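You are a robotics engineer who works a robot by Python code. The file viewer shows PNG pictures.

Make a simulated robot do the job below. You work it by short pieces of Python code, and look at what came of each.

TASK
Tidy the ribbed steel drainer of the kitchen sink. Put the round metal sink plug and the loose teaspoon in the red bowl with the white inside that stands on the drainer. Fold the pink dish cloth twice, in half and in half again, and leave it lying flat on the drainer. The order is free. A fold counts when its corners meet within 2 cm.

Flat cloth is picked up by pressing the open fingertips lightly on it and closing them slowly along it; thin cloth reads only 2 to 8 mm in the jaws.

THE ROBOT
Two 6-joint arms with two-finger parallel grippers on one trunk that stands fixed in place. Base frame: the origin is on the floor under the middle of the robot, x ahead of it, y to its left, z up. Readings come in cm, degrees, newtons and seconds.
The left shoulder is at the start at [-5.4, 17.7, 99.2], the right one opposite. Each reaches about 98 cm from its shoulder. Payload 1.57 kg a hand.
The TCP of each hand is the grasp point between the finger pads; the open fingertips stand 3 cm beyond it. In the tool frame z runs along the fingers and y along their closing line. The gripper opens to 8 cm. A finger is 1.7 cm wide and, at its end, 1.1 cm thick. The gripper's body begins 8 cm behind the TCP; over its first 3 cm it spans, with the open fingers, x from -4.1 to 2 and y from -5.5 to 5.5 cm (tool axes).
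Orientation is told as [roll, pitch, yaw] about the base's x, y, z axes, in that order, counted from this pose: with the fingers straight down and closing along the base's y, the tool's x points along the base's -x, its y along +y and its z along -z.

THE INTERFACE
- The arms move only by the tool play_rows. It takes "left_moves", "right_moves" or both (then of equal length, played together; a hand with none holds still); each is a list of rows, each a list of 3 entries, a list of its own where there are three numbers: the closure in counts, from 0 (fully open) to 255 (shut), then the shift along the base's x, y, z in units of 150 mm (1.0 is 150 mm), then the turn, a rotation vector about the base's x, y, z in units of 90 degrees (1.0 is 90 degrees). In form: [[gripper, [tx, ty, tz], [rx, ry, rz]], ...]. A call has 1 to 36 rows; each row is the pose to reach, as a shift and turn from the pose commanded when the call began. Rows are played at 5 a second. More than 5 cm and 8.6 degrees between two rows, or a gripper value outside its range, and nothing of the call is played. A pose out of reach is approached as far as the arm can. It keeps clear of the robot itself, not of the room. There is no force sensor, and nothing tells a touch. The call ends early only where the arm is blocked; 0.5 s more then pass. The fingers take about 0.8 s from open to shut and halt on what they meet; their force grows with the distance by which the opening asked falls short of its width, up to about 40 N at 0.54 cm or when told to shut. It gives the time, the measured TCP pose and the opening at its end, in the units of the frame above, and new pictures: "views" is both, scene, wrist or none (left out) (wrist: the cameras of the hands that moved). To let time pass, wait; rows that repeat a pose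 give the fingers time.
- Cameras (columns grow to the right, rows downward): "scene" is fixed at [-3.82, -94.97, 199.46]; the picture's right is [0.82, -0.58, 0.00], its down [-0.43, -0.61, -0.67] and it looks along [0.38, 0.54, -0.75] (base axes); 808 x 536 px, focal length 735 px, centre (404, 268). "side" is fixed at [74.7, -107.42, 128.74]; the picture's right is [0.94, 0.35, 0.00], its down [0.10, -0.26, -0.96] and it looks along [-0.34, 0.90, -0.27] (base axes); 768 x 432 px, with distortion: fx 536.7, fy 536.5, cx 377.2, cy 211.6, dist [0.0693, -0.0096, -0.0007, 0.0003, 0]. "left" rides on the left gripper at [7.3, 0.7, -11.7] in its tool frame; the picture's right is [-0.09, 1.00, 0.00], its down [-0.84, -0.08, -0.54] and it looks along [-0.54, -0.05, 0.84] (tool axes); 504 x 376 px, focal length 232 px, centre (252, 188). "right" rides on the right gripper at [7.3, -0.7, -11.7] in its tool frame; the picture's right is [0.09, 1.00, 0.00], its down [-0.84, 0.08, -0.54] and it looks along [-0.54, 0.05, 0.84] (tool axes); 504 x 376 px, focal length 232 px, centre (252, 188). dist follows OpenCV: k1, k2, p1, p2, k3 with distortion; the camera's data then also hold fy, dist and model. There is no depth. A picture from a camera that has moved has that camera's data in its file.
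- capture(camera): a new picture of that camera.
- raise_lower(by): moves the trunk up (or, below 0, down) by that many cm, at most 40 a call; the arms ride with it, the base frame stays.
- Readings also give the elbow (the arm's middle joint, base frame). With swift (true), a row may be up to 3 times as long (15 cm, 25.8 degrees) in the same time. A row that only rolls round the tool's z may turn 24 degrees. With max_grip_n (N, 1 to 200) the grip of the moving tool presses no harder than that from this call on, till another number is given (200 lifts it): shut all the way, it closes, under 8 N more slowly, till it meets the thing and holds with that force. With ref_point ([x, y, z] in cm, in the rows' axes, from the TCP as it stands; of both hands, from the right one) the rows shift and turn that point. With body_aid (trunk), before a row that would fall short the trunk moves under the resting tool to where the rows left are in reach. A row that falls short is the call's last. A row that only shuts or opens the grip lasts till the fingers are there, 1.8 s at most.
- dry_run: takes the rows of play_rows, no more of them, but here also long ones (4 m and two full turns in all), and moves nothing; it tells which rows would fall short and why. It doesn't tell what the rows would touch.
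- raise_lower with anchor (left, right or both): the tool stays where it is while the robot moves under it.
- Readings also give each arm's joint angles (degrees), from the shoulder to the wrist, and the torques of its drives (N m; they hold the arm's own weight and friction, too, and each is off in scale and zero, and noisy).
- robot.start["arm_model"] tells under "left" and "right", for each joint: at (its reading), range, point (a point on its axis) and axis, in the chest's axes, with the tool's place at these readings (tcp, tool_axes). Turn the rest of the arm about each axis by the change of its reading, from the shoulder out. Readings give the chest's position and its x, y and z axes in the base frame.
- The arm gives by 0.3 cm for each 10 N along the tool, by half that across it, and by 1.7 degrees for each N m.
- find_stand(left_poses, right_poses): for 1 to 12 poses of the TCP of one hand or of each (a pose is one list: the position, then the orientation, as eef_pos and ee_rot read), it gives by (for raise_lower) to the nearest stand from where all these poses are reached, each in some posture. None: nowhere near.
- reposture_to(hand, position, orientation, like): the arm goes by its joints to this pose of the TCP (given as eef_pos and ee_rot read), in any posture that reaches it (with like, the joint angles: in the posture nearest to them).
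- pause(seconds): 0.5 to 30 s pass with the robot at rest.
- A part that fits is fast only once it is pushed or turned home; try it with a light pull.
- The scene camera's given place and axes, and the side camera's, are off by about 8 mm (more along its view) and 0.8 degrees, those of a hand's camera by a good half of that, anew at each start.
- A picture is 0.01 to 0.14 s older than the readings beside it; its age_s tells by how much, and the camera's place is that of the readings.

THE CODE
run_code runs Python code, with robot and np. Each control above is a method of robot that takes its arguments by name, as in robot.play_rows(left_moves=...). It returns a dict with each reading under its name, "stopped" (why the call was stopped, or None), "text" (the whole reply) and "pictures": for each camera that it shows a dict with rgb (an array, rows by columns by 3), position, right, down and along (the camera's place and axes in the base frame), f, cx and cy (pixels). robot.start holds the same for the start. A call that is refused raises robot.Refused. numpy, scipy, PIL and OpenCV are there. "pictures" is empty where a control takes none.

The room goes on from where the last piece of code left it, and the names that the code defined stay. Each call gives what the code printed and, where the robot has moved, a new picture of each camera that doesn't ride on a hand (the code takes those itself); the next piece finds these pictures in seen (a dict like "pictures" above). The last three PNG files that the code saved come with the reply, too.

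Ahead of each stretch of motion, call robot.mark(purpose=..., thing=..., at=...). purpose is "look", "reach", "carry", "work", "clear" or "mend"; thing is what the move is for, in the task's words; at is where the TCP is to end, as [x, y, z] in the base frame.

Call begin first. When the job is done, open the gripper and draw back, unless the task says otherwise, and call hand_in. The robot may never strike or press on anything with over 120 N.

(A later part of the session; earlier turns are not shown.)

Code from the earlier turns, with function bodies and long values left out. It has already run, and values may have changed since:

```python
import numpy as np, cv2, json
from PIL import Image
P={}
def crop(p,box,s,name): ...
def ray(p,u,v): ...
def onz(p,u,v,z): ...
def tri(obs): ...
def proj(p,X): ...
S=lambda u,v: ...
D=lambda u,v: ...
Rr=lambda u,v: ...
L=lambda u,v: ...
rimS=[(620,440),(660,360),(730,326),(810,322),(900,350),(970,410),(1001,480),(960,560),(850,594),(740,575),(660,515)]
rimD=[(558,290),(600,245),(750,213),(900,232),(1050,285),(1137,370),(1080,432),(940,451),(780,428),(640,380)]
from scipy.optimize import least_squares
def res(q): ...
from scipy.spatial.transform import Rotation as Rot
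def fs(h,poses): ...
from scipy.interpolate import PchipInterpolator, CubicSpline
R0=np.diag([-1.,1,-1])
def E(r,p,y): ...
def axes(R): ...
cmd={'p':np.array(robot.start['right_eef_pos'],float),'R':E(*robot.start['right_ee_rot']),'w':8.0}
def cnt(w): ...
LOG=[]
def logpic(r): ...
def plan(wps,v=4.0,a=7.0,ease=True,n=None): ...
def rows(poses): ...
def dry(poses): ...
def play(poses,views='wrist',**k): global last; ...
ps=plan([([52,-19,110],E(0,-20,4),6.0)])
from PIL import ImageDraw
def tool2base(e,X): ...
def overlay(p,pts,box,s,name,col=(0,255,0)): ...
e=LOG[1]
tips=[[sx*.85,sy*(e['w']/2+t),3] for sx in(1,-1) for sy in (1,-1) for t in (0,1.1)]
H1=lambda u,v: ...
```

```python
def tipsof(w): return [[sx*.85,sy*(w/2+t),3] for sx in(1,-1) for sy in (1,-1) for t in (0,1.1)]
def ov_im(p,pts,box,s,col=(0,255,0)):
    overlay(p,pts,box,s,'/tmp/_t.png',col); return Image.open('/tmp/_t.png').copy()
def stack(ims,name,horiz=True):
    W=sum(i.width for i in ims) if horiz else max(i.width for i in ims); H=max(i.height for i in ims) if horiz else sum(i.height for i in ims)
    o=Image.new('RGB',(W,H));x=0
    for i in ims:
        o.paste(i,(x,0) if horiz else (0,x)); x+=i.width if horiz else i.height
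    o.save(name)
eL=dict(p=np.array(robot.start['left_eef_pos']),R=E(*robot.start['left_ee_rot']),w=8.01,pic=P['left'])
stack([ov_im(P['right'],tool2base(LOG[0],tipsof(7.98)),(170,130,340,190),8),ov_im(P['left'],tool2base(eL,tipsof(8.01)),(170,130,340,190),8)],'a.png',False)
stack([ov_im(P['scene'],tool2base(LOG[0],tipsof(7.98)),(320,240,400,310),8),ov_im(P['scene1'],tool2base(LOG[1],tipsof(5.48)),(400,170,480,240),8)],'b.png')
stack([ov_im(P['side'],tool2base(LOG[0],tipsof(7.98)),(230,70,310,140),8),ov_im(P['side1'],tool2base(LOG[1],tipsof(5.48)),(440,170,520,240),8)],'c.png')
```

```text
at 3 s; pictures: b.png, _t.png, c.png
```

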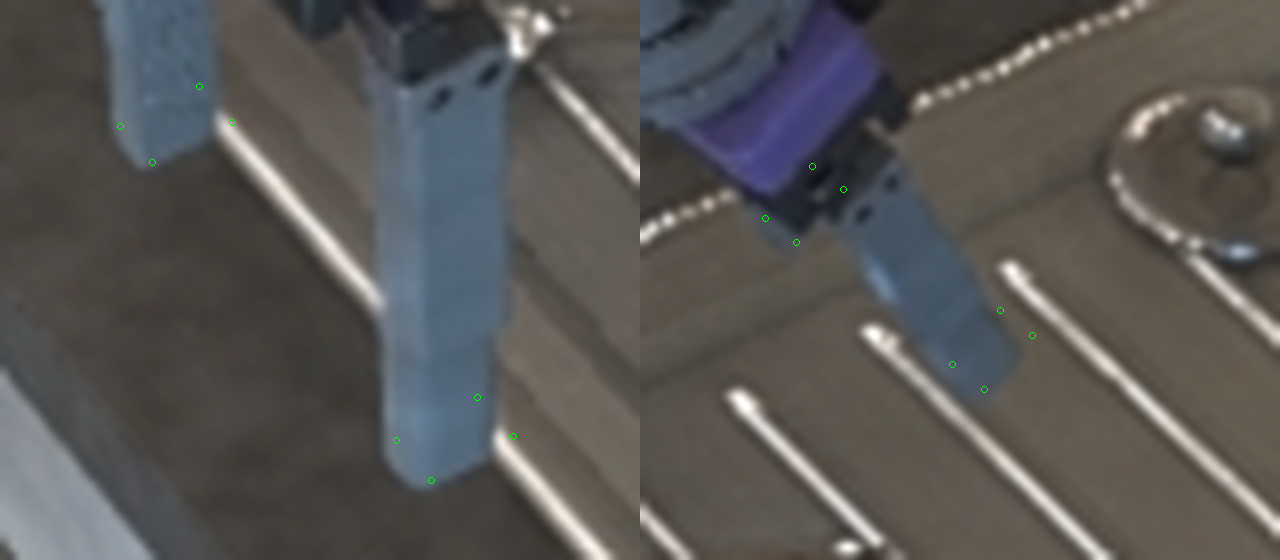

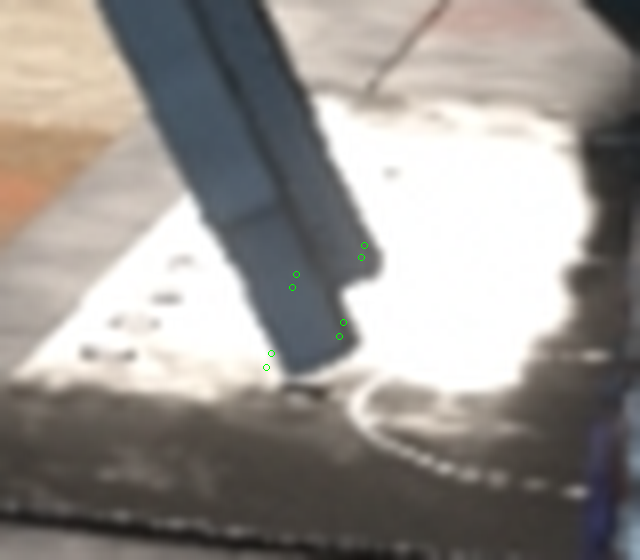

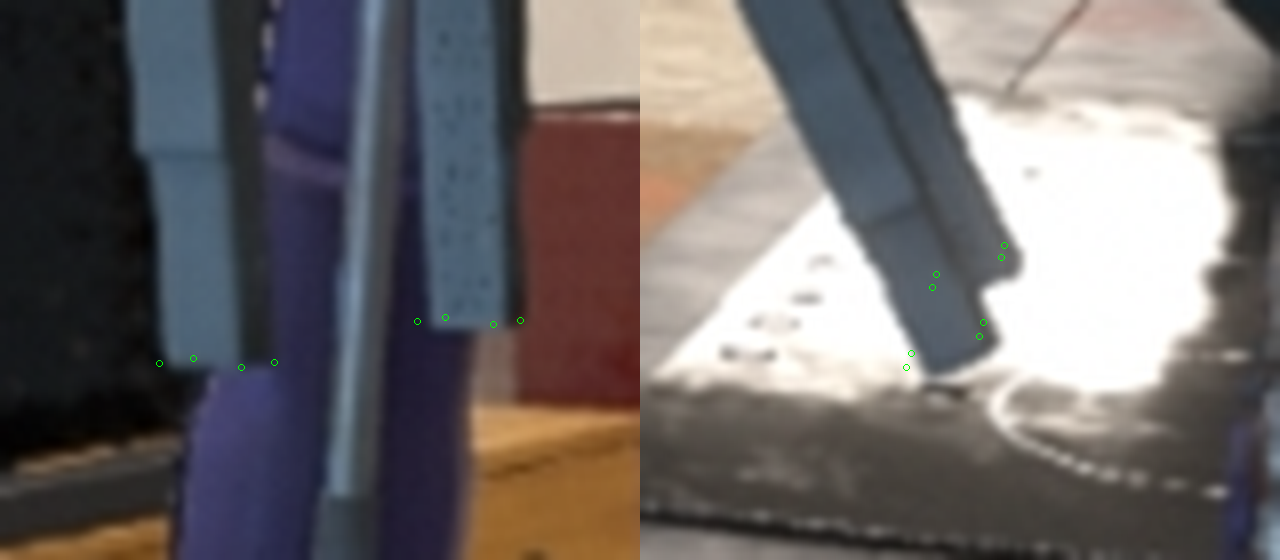

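View /workdir/runs/start0/a.png

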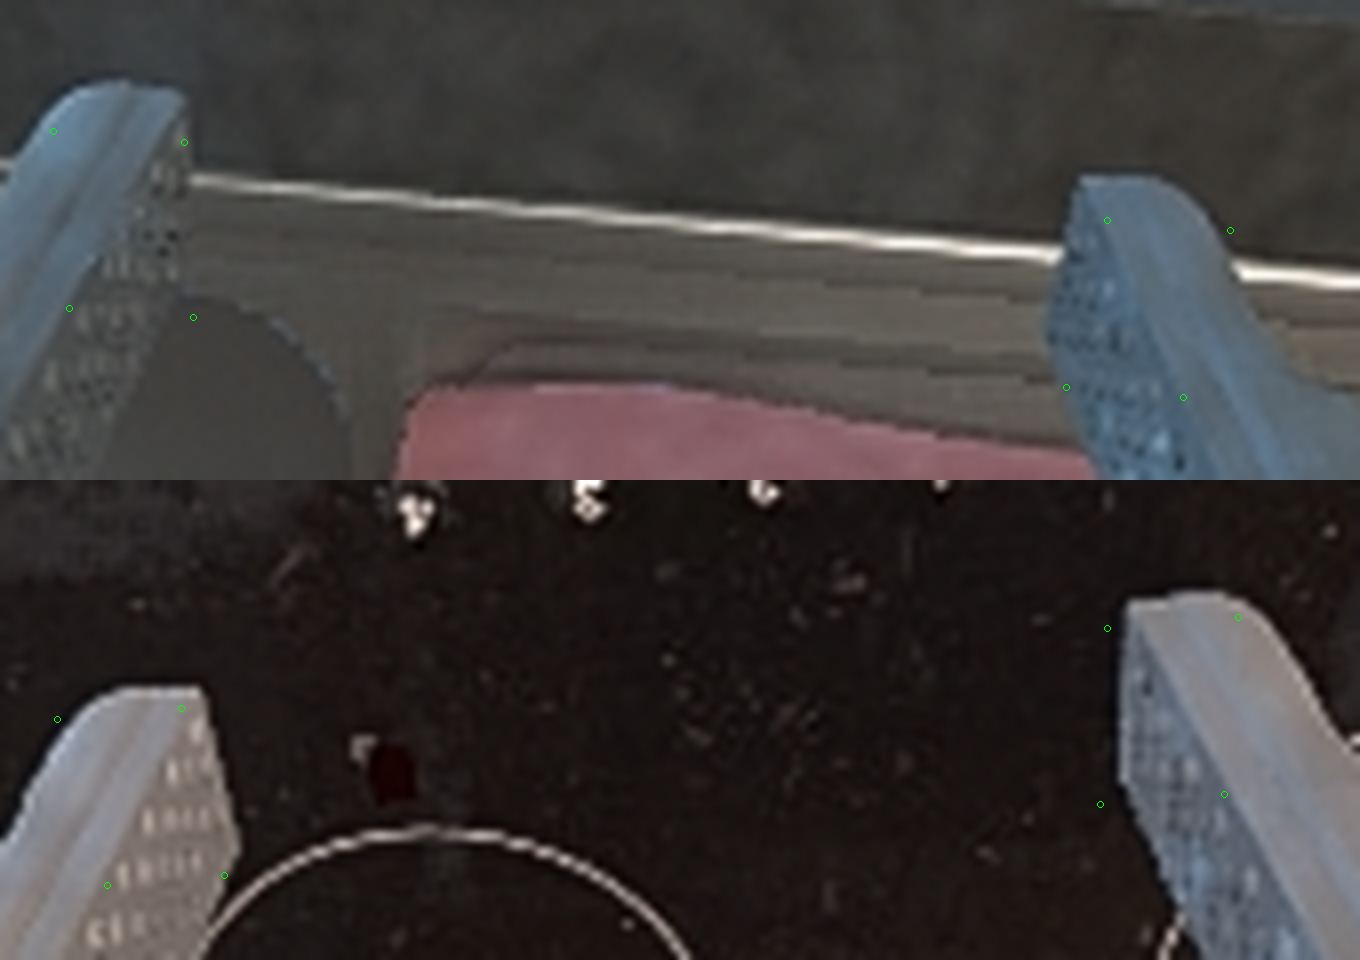

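```python
def px(x0,y0,s): return lambda u,v:(x0+u/s-.5,y0+v/s-.5)
IM={'S':(P['scene'],'scene'),'D':(P['side'],'side'),'L':(P['left'],'left'),'H0':(LOG[0]['pic'],'right'),'H1':(LOG[1]['pic'],'right')}
OBS=[] # image, point name or xyz, (u,v), sigma
def add(im,f,d,sig=0.7):
    for k,uv in d.items(): OBS.append((im,k,f(*uv),sig))
def addk(im,X,uv,sig=0.8): OBS.append((im,np.array(X).ravel(),uv,sig))
add('S',px(360,140,4),dict(NL=(196,560),FL=(405,455),FR=(673,732),r4R=(674,678),r5R=(746,636),knob=(453,183)))
add('S',px(325,170,7),dict(r1L=(360,460),r2L=(484,399),r3L=(605,342),r4L=(724,286),r5L=(843,231),r8L=(1178,67),spE=(745,487),spT=(272,535)),0.9)
add('D',px(370,220,4),dict(NL=(257,250),FL=(543,291),FR=(440,524),r4R=(539,519),knob=(897,192),r2L=(444,168),r3L=(537,181),r8L=(1047,251),r8R=(1116,632)))
add('L',px(0,130,8),dict(NL=(232,407),FL=(479,775),r1L=(762,403),r2L=(830,545),r3L=(905,667),r4L=(962,788),spE=(660,695),spT=(562,287)))
add('H0',px(200,150,5),dict(FL=(500,388),FR=(98,355),r4R=(163,387)))
add('H1',px(0,0,3),dict(FL=(648,269),r1L=(1163,26),r2L=(1073,172),r3L=(1007,277),r4L=(957,357),r5L=(917,420),r8L=(840,548),r4R=(183,219),r5R=(236,311),spE=(836,249)))
def tipobs(im,e,f,ln,lf,rn,rf):
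    for X,uv in (([.8,-e['w']/2,3],ln),([-.8,-e['w']/2,3],lf),([.8,e['w']/2,3],rn),([-.8,e['w']/2,3],rf)): addk(im,tool2base(e,X),f(*uv),1.0)
tipobs('H0',LOG[0],px(170,130,8),(188,92),(192,255),(1080,175),(1044,330))
tipobs('H1',LOG[1],px(170,120,8),(327,188),(328,350),(946,245),(916,400))
tipobs('L',eL,px(170,130,8),(200,208),(241,365),(1127,121),(1119,292))
addk('S',tool2base(LOG[0],[0,-4.8,3]),px(320,240,8)(457,472),1.2);addk('S',tool2base(LOG[0],[0,4.0,3]),px(320,240,8)(180,155),1.2)
addk('S',tool2base(LOG[1],[0,-3.55,3]),px(400,170,8)(360,378),1.2)
addk('D',tool2base(LOG[0],[0,-4.8,3]),px(230,70,8)(208,366),1.2);addk('D',tool2base(LOG[0],[0,4.0,3]),px(230,70,8)(468,327),1.2)
addk('D',tool2base(LOG[1],[0,-3.55,3]),px(440,170,8)(322,360),1.2)
CAMS=['scene','side','left','right']
COR={c:np.zeros(6) for c in CAMS}
def corr(p,c,q=None):
    q=COR[c] if q is None else q
    A=np.c_[p['right'],p['down'],p['along']]; A2=A@Rot.from_rotvec(np.radians(q[3:])).as_matrix()
    o=dict(p); o.update(position=np.array(p['position'])+A@q[:3],right=A2[:,0],down=A2[:,1],along=A2[:,2]); return o
def BA():
    global PT,RIB
    names=sorted({k for _,k,_,_ in OBS if isinstance(k,str) and not(k[0]=='r' and k[1].isdigit())})
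    x0=[np.zeros(24),[53.8,4.5,-4.4,-37,88.6,0,0]]
    for n in names: x0.append(tri([(IM[i][0],*uv) for i,k,uv,_ in OBS if isinstance(k,str) and k==n])[0])
    x0=np.concatenate(x0)
    def pt(k,x):
        if not isinstance(k,str): return k
        if k in names: i=names.index(k); return x[31+3*i:34+3*i]
        a,b,yl,yr,z,sk,dz=x[24:31]; i=int(k[1])-1; y=yl if k[2]=='L' else yr
        return np.array([a+b*i-sk*(y+20),y+sk*(b*i-15),z+(dz if k[2]=='R' else 0)])
    def res(x):
        cs={i:corr(p,c,x[6*CAMS.index(c):6*CAMS.index(c)+6]) for i,(p,c) in IM.items()}
        o=[(proj(cs[i],pt(k,x))[0]-uv)/s for i,k,uv,s in OBS]
        o.append(x[:24]/np.r_[[.6,.6,1.,.6,.6,.6]*2,[.35,.35,.5,.35,.35,.35]*2]); o.append([x[29]/.02,x[30]/.3])
        return np.concatenate(o)
    s=least_squares(res,x0,loss='soft_l1'); x=s.x
    cov=np.linalg.inv(s.jac.T@s.jac); sd=np.sqrt(np.diag(cov))
    for i,c in enumerate(CAMS): COR[c]=x[6*i:6*i+6]; print(c,COR[c].round(2))
    RIB=x[24:31]; print('ribs x1,dx,yL,yR,z,skew,dz',RIB.round(3),sd[24:31].round(2))
    PT={n:pt(n,x) for n in names}
    for i,n in enumerate(names): print(n,PT[n].round(2),sd[31+3*i:34+3*i].round(2))
    rr=s.fun[:2*len(OBS)].reshape(-1,2); print('rms',np.sqrt((rr**2).mean()).round(2),[(o[0],o[1] if isinstance(o[1],str) else 'tip',r.round(1).tolist()) for o,r in zip(OBS,rr) if np.abs(r).max()>1.8])
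BA()
```

```text
scene [-0.54 -0.43  0.37 -0.04  0.38 -0.81]
side [-0.02 -0.35  0.59 -0.1  -0.06 -0.23]
left [-0.12  0.25  0.03  0.03 -0.15  0.18]
right [ 0.01  0.46 -0.58 -0.43  0.43 -0.02]
ribs x1,dx,yL,yR,z,skew,dz [ 5.3754e+01  4.5200e+00 -4.2780e+00 -3.6637e+01  8.9362e+01 -1.0000e-03
 -1.6800e-01] [0.12 0.02 0.11 0.17 0.15 0.   0.14]
FL [ 65.08 -18.48  89.86] [0.16 0.13 0.17]
FR [ 64.4  -39.83  90.16] [0.18 0.23 0.21]
NL [ 52.3  -18.08  89.6 ] [0.15 0.17 0.18]
knob [78.96 -4.83 91.36] [0.24 0.33 0.25]
spE [ 62.75 -11.47  89.68] [0.18 0.11 0.23]
spT [49.29 -6.4  90.82] [0.17 0.19 0.23]
rms 0.51 []
at 3 s; pictures: none, as the robot has not moved
```

```python
Rp=E(0,-40,9); A=axes(Rp)
g=PT['knob']-2.3*A[:,2]-0.15*A[:,0]; print(g)
pre=g-4.5*A[:,2]
dry(plan([(pre,Rp,3.8),(g,Rp,3.8)]))
robot.mark(purpose='reach',thing='round metal sink plug',at=g.round(1).tolist())
r=play(plan([(pre,Rp,3.8)]))
c=corr(LOG[-1]['pic'],'right')
overlay(c,[PT['knob']],(130,60,380,250),5,'a.png')
crop(LOG[-1]['pic'],(0,0,504,376),2,'b.png')
```

```text
[77.61571084 -5.04313217 93.22061809]
9 rows; dry: every row is in reach
t 5.1 stopped None pos [74.81, -5.36, 96.53] cmd [74.76 -5.5  96.67] rot [0.1, -39.7, 9.0] w 3.8 
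 q [-9.0, 41.5, 0.0, 93.9, -1.3, 42.2, 0.2] tau [-1.63, -23.27, 0.48, -11.84, -0.23, -0.66, -0.05] chest [-8.5, 0.05, 99.66]
at 5 s; pictures: scene, side, a.png, b.png
```

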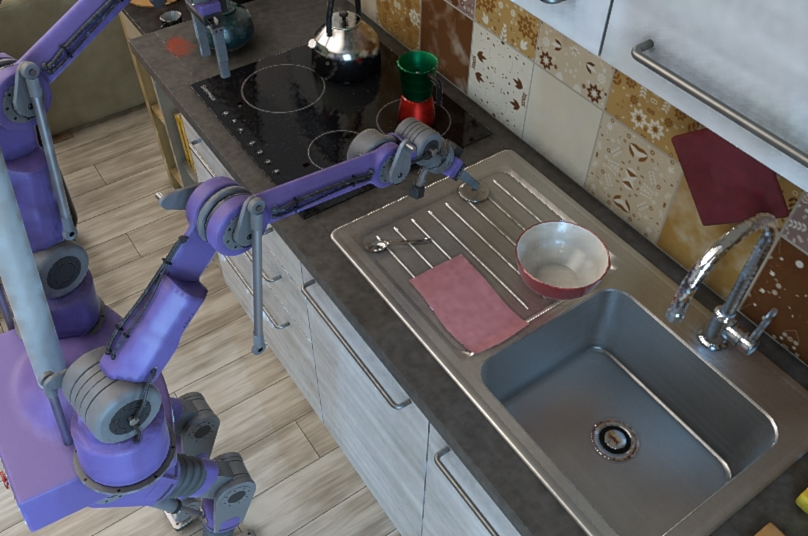

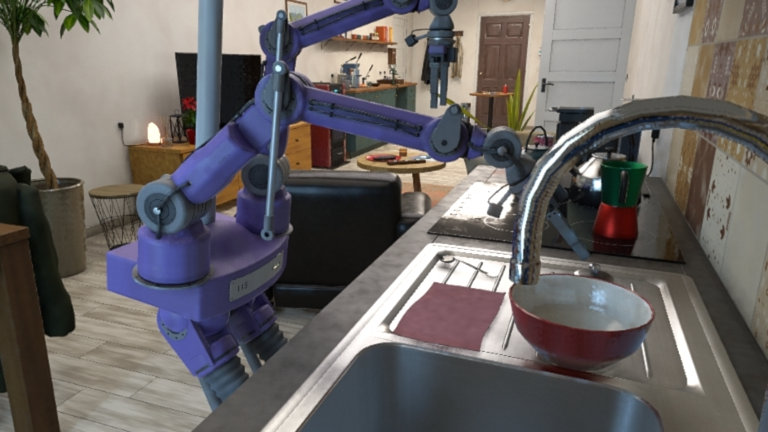

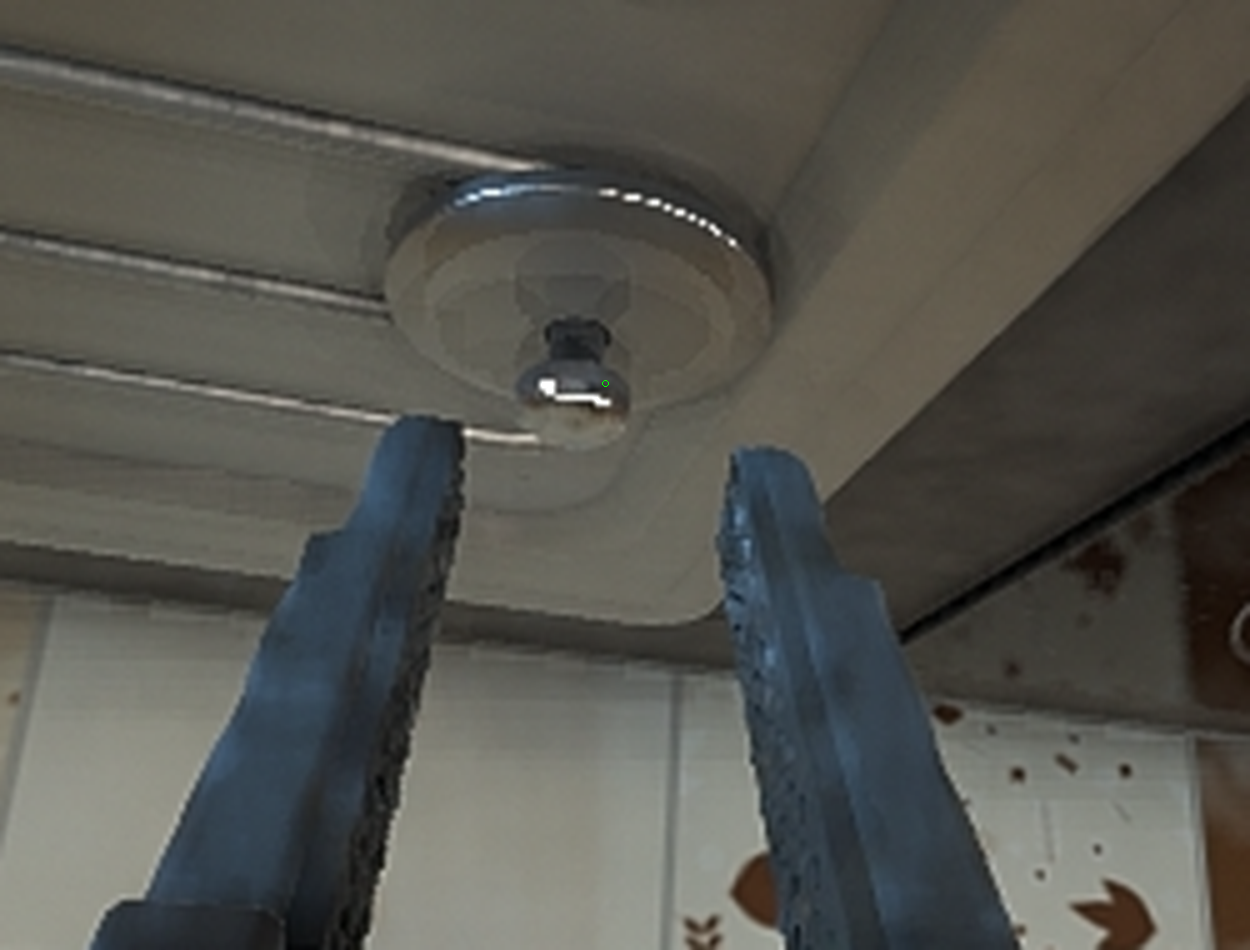

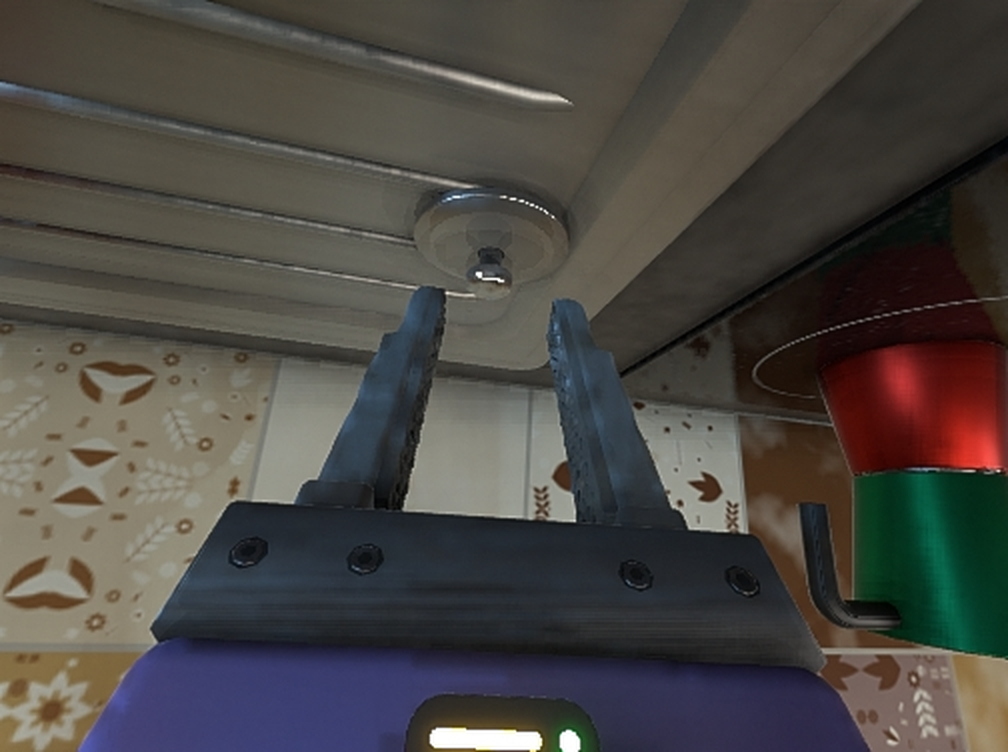

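```python
IM['H2']=(LOG[2]['pic'],'right')
OBS[:]=[o for o in OBS if not(o[0]=='S' and isinstance(o[1],str) and o[1]=='knob')]
add('S',px(325,170,7),dict(knob=(1048,108)))
add('H2',px(130,60,5),dict(knob=(573,403)))
add('H2',px(0,0,2),dict(r5L=(573,103)))
BA()
c2=corr(LOG[2]['pic'],'right')
f=px(130,60,5)
o,d=ray(c2,*f(578,322)); k=PT['knob']; t=(k[0]-o[0])/d[0]; print('stem base',o+t*d)
for z in (89.5,89.8,90.1): print(z,[onz(c2,*f(*uv),z).round(2) for uv in ((386,285),(774,300),(585,190))])
# bowl rim from three cameras
cS,cD,c1=corr(P['scene'],'scene'),corr(P['side'],'side'),corr(LOG[1]['pic'],'right')
rimH=[(8,400),(100,388),(250,420),(380,478),(460,555),(440,597),(360,607),(230,585),(100,535),(20,475)]
def res(q):
    out=[]
    for c,F,l in((cS,px(360,140,4),rimS),(cD,px(370,220,4),rimD),(c1,px(0,0,3),rimH)):
        for u,v in l:
            X=onz(c,*F(u,v),q[2]); out.append(np.hypot(X[0]-q[0],X[1]-q[1])-q[3])
    return out
s=least_squares(res,[76,-32,96,8]);print('bowl',s.x,np.round(s.fun,2)); BOWL=s.x
th=np.linspace(0,2*np.pi,24,endpoint=False)
def circ(r,z): return np.c_[BOWL[0]+r*np.cos(th),BOWL[1]+r*np.sin(th),np.full(24,z)]
pts=np.r_[circ(BOWL[3],BOWL[2]),circ(4.2,90.2)]
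stack([ov_im(cS,pts,(505,210,620,310),6),ov_im(cD,pts,(500,260,660,380),5)],'a.png')
```

```text
scene [-0.65 -0.48  0.44 -0.07  0.44 -0.82]
side [-0.11 -0.36  0.63 -0.1  -0.01 -0.27]
left [-0.09  0.25  0.02  0.01 -0.25  0.16]
right [ 0.07  0.44 -0.55 -0.45  0.25 -0.13]
ribs x1,dx,yL,yR,z,skew,dz [ 5.3756e+01  4.5140e+00 -4.3830e+00 -3.6690e+01  8.9398e+01 -2.0000e-03
 -1.3700e-01] [0.12 0.02 0.08 0.14 0.15 0.   0.13]
FL [ 65.07 -18.55  89.91] [0.15 0.1  0.17]
FR [ 64.38 -39.9   90.23] [0.17 0.22 0.21]
NL [ 52.3  -18.17  89.66] [0.14 0.16 0.18]
knob [78.98 -5.38 91.78] [0.21 0.08 0.14]
spE [ 62.73 -11.54  89.74] [0.18 0.1  0.23]
spT [49.28 -6.49 90.85] [0.17 0.19 0.22]
rms 0.52 []
stem base [78.98216737 -5.3946299  90.2492683 ]
89.5 [array([80.09, -8.73, 89.5 ]), array([78.36, -2.04, 89.5 ]), array([76.52, -5.84, 89.5 ])]
89.8 [array([79.62, -8.72, 89.8 ]), array([77.93, -2.19, 89.8 ]), array([76.14, -5.9 , 89.8 ])]
90.1 [array([79.16, -8.7 , 90.1 ]), array([77.51, -2.35, 90.1 ]), array([75.76, -5.96, 90.1 ])]
bowl [ 76.23307143 -34.53497467  97.60027973   8.79715067] [ 0.19  0.06  0.1   0.09 -0.02 -0.17  0.13  0.13 -0.02  0.01 -0.2   0.19
 -0.08  0.42  0.25  0.07  0.07  0.09  0.21  0.11  0.27  0.09 -0.03 -0.32
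 -0.42 -0.25 -0.02 -0.19 -0.31 -0.18 -0.29]
at 5 s; pictures: _t.png, a.png
```

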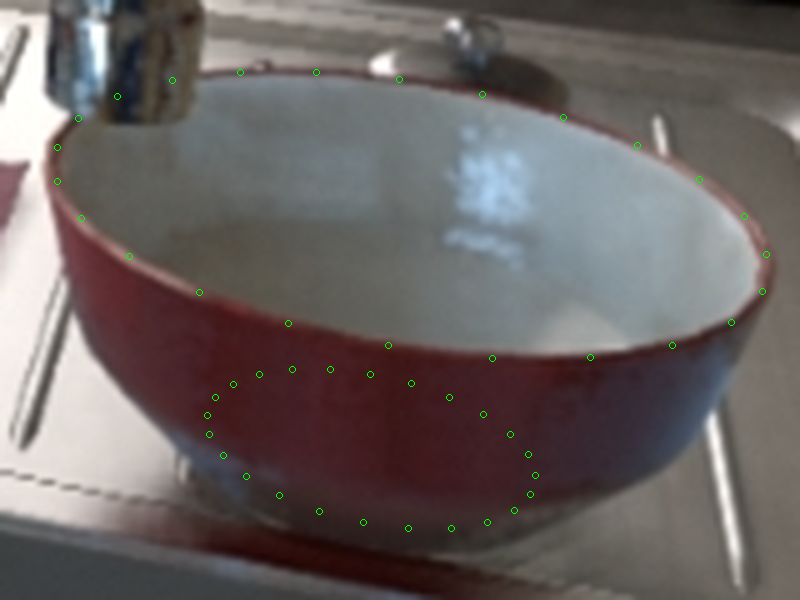

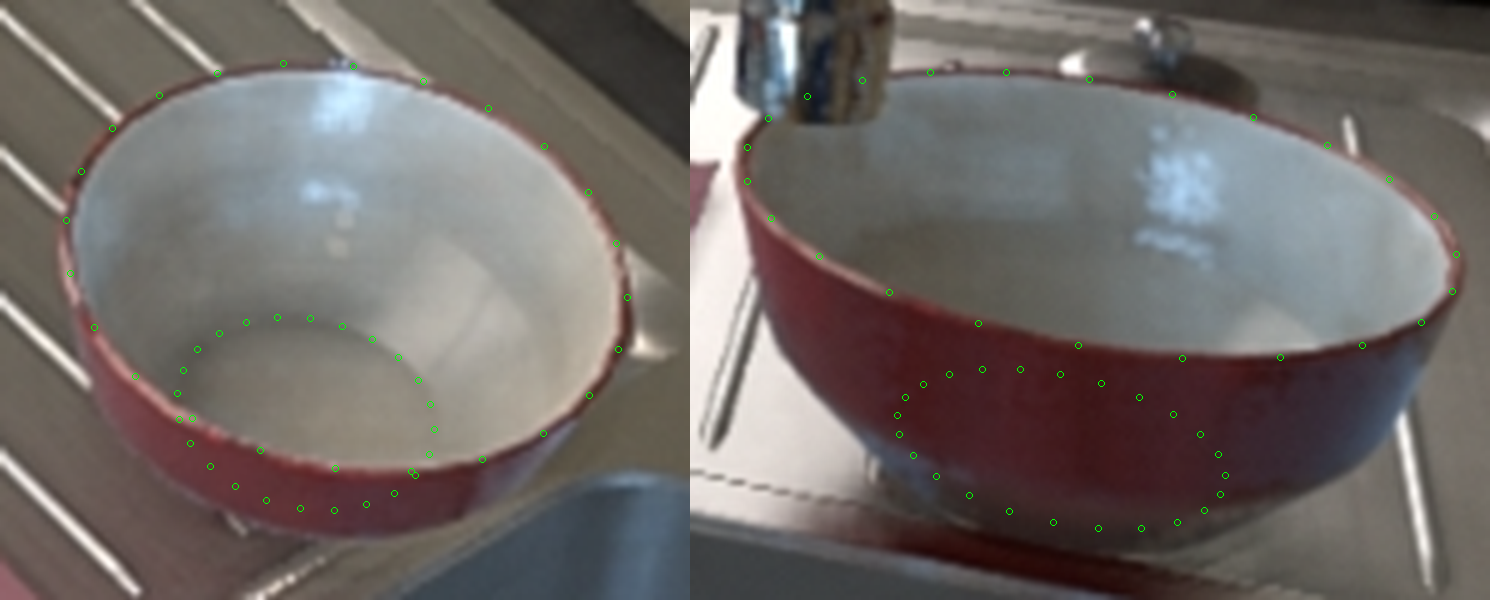

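```python
g=PT['knob']-2.15*A[:,2]-0.1*A[:,0]+np.array([0,-0.08,0.1]); print(g)
robot.mark(purpose='reach',thing='round metal sink plug',at=g.round(1).tolist())
ps=plan([(g,Rp,3.6)],v=2.5)
ps+=[(g,Rp,3.6),(g,Rp,0.0)]
r=play(ps,max_grip_n=25)
crop(LOG[-1]['pic'],(130,60,380,250),4,'a.png')
Rb=E(0,-39,-11); Ab=axes(Rb)
gb=np.array([BOWL[0],BOWL[1],92.9])-2.15*Ab[:,2]-0.1*Ab[:,0]; print(gb)
wp=[(g+[-1.2,-1.5,5],Rp,0),([74.5,-19,104.5],E(0,-41,0),0),([73.3,-31,104.5],E(0,-41,-10),0),(gb+[-0.5,0.1,4.5],Rb,0),(gb,Rb,0)]
dry(plan(wp))
```

```text
[77.69284996 -5.66081139 93.59499027]
t 7.4 stopped None pos [77.79, -5.68, 93.54] cmd [77.69 -5.66 93.59] rot [0.1, -39.7, 9.0] w 1.9 
 q [-8.3, 49.2, 0.0, 92.6, -0.6, 42.2, -0.9] tau [-1.15, -25.46, 0.59, -11.92, -0.22, -0.61, -0.09] chest [-8.49, 0.04, 99.65]
[ 74.98117848 -34.29163133  94.63379586]
13 rows; dry: every row is in reach
at 7 s; pictures: scene, side, a.png
```

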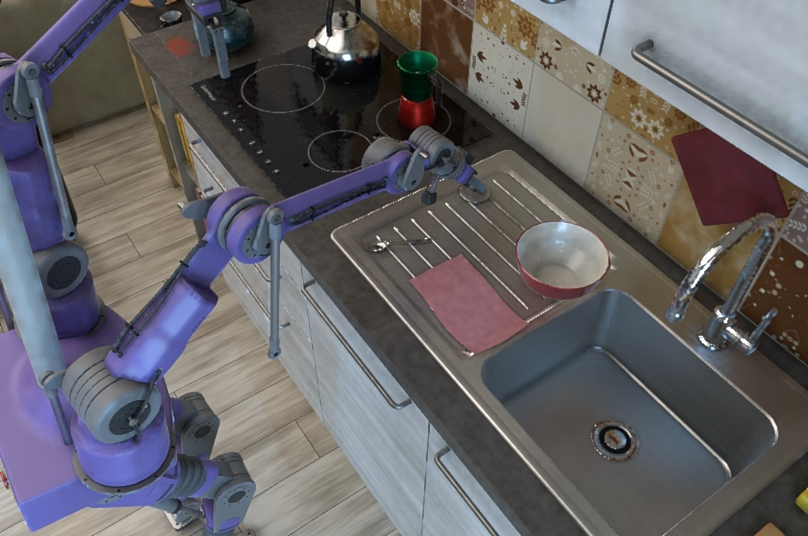

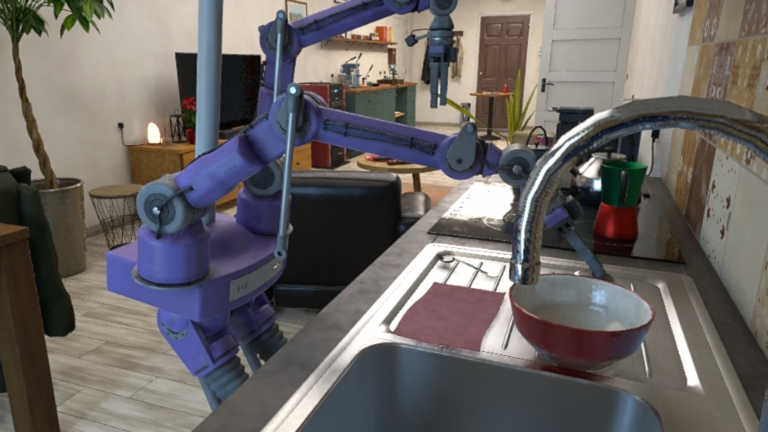

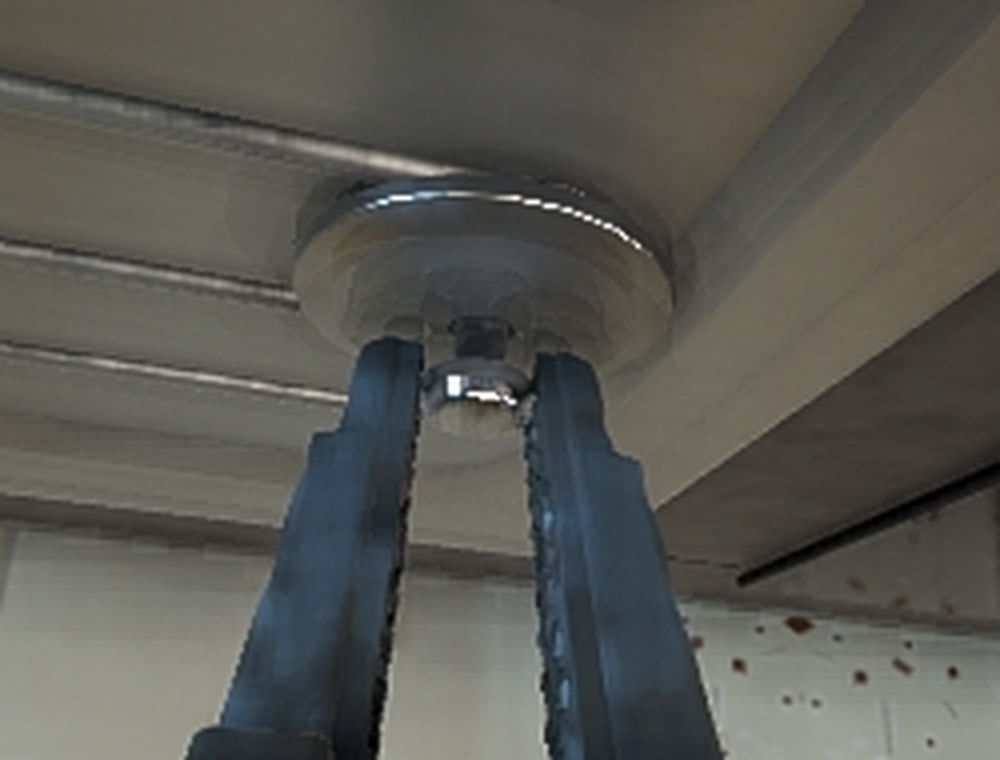

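```python
robot.mark(purpose='carry',thing='round metal sink plug',at=gb.round(1).tolist())
wp=[(g+[-1.2,-1.2,5],Rp,0),([74.5,-18,104.5],E(0,-41,0),0),([73.8,-31.5,104.3],E(0,-40,-10),0),(gb+[-0.2,0,3.0],Rb,0)]
r=play(plan(wp,v=3.2))
c=corr(LOG[-1]['pic'],'right')
overlay(c,np.r_[circ(BOWL[3],BOWL[2]),circ(4.2,90.2)],(0,0,504,376),2.5,'a.png')
```

```text
t 10.9 stopped None pos [74.61, -34.23, 97.61] cmd [ 74.78 -34.29  97.63] rot [0.1, -39.0, -11.2] w 1.9 
 q [12.4, 43.1, 0.0, 90.6, 3.2, 43.1, -2.2] tau [-0.54, -24.65, 0.5, -12.06, -0.22, -0.6, -0.05] chest [-8.48, 0.04, 99.66]
at 11 s; pictures: scene, side, a.png
```

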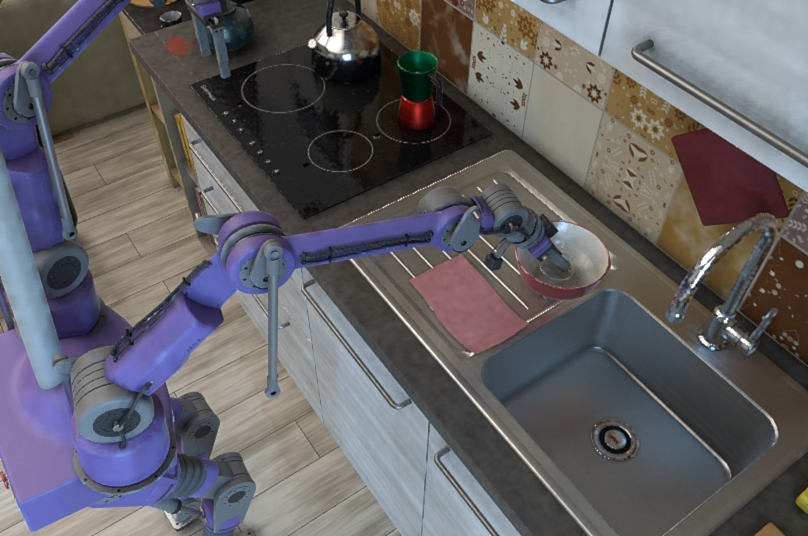

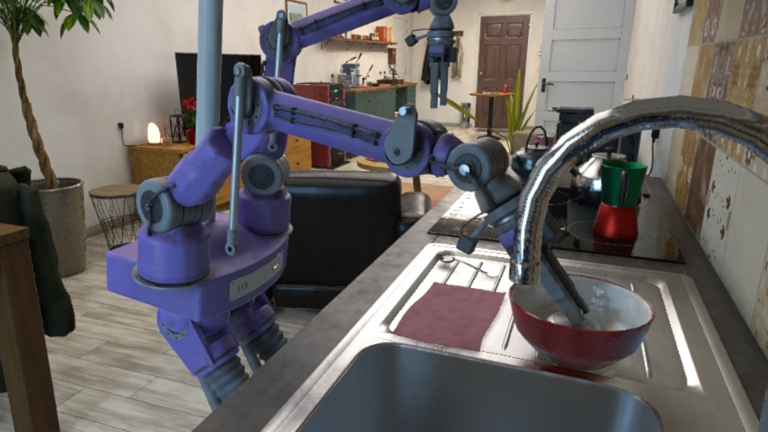

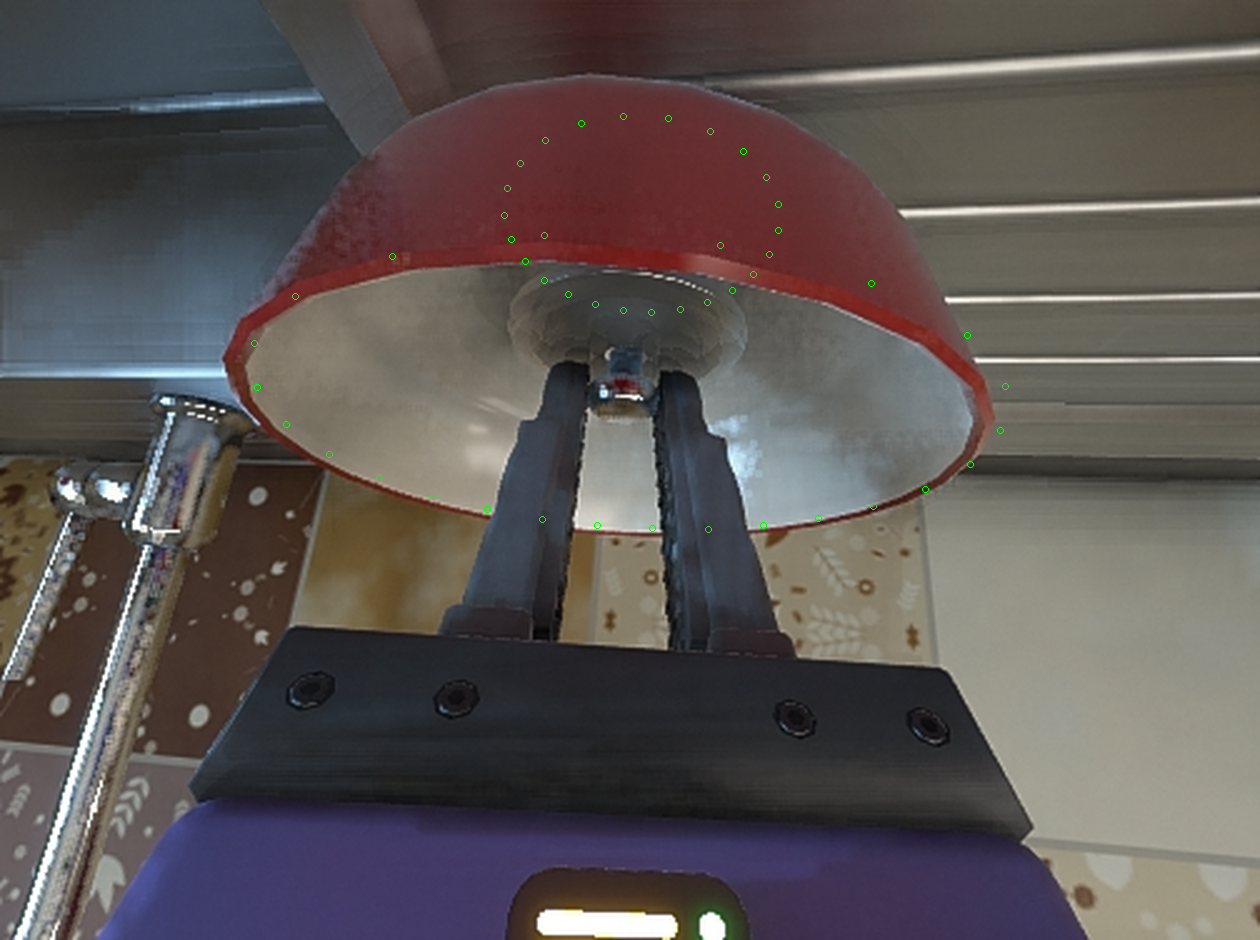

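```python
gb=np.array([74.95,-34.75,94.5])
r=play(plan([(gb,Rb,0)],v=1.5))
crop(seen['side'],(440,200,680,380),4,'b.png')
# spoon geometry from the calibrated pictures
cS1,cD,cL,c1=corr(P['scene1'],'scene'),corr(P['side'],'side'),corr(P['left'],'left'),corr(LOG[1]['pic'],'right')
neck=tri([(cS1,*px(325,170,7)(462,510)),(cL,*px(0,130,8)(592,458)),(c1,*px(0,0,3)(1022,42)),(cD,*px(370,220,4)(348,160))]);print('neck',neck)
print(PT['spE'],PT['spT'])
N=neck[0]; Eend=PT['spE']
pts=[N+(Eend-N)*t for t in np.linspace(0,1,6)]
stack([ov_im(c1,pts,(260,0,400,100),5),ov_im(cD,pts,(430,240,510,290),9)],'a.png')
```

```text
t 12.2 stopped None pos [74.84, -34.81, 94.39] cmd [ 74.95 -34.75  94.5 ] rot [0.1, -39.0, -11.2] w 1.9 
 q [12.7, 45.1, 0.0, 94.7, 3.5, 43.1, -2.6] tau [0.19, -24.55, 0.6, -12.46, -0.13, -0.57, -0.14] chest [-8.48, 0.04, 99.66]
neck (array([54.37, -8.58, 90.77]), [0.18, 0.21, 0.13, 0.16])
[ 62.73125282 -11.54114517  89.74406307] [49.28466045 -6.4898746  90.85103159]
at 12 s; pictures: scene, side, b.png, _t.png, a.png
```

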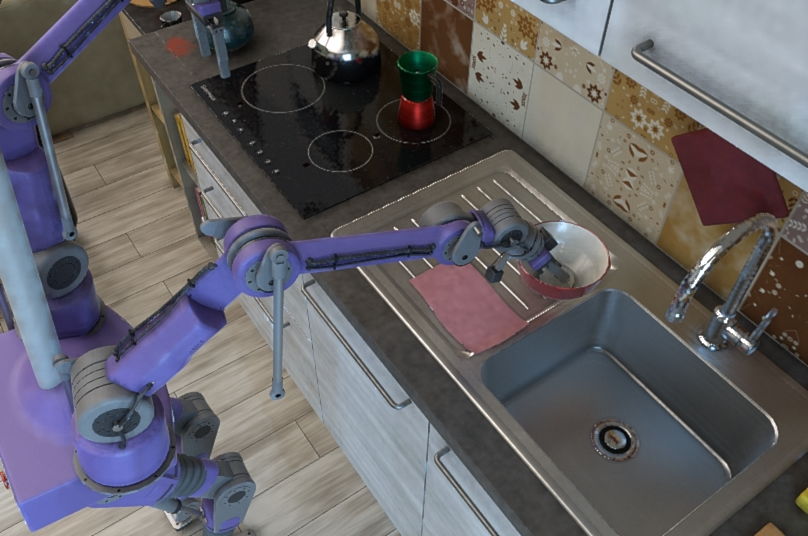

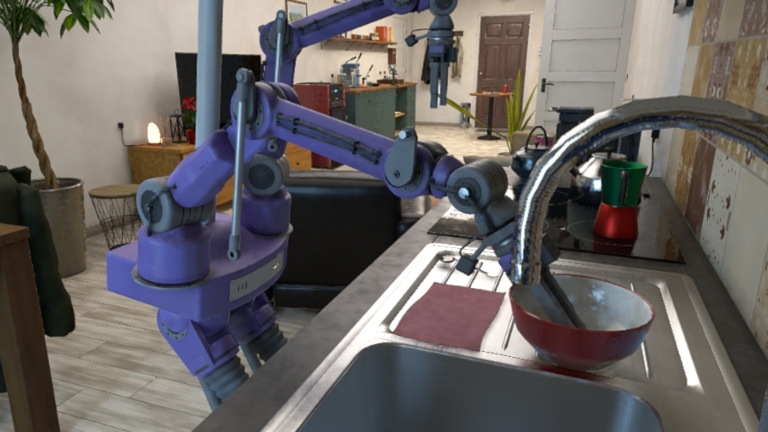

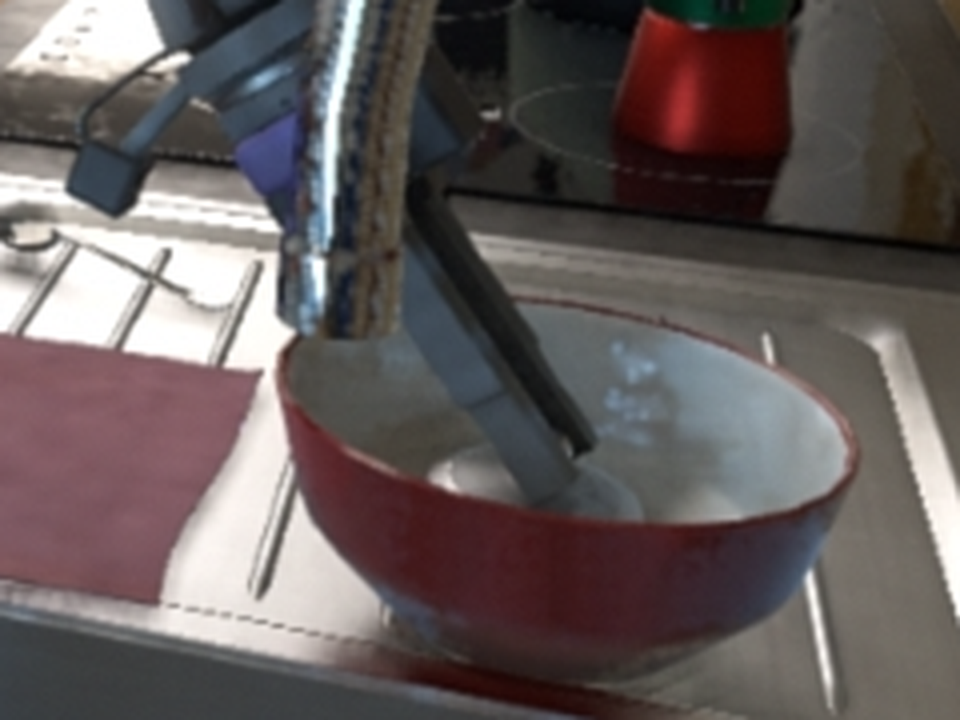

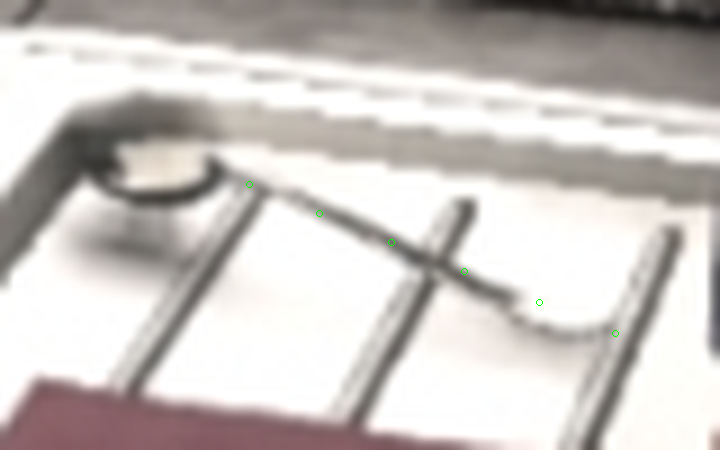

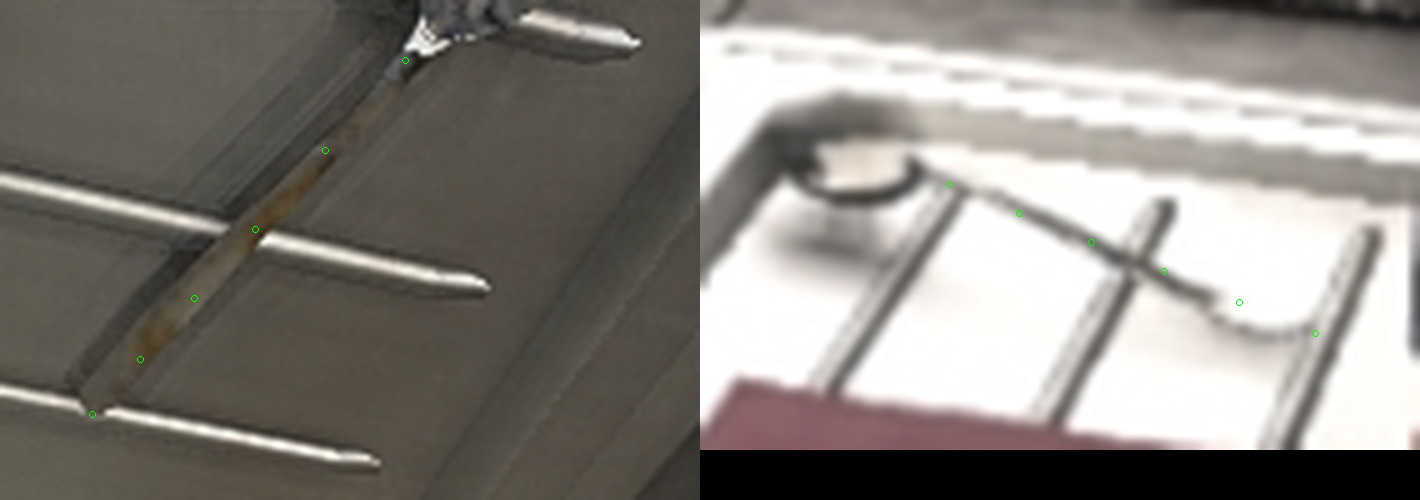

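```python
Rs=E(0,-20,-19.5); As=axes(Rs)
hs=N+(Eend-N)*0.2; gs=hs-2.3*As[:,2]; print(hs,gs)
pre=gs-4*As[:,2]
g2=gb+[0,0,-0.25]
robot.mark(purpose='clear',thing='round metal sink plug',at=[73,-34,102])
play([(g2,Rb,0),(g2,Rb,3.2),(g2+[-.1,0,.3],Rb,3.2)],views='none')
robot.mark(purpose='reach',thing='loose teaspoon',at=gs.round(1).tolist())
wp=[([73.3,-34,100.5],Rb,3.2),([68,-27,104.5],E(0,-34,-13),3.2),([57,-12.5,102],E(0,-22,-18),3.0),(pre,Rs,2.8)]
ps=plan(wp); dry(ps); r=play(ps)
c=corr(LOG[-1]['pic'],'right')
overlay(c,pts+[PT['spT']],(130,0,380,250),4,'a.png')
crop(seen['scene'],(490,200,630,320),6,'b.png')
```

```text
[56.04225056 -9.17222903 90.56481261] [55.3007251  -8.90964109 92.72610564]
t 13.5 stopped None pos [74.8, -34.79, 94.61] cmd [ 74.85 -34.75  94.55] rot [0.1, -39.0, -11.2] w 3.23 
 q [12.7, 44.8, 0.0, 94.6, 3.6, 43.1, -2.7] tau [-0.47, -24.34, 0.66, -11.78, -0.23, -0.56, -0.06] chest [-8.49, 0.04, 99.66]
13 rows; dry: every row is in reach
t 16.4 stopped None pos [53.74, -8.56, 96.49] cmd [54.01 -8.45 96.48] rot [0.2, -20.2, -19.6] w 2.9 
 q [-13.3, 16.3, 0.0, 104.2, -13.6, 65.2, 36.2] tau [-0.88, -16.67, 0.38, -11.09, -0.28, -0.13, -0.17] chest [-8.49, 0.05, 99.66]
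at 16 s; pictures: scene, side, a.png, b.png
```

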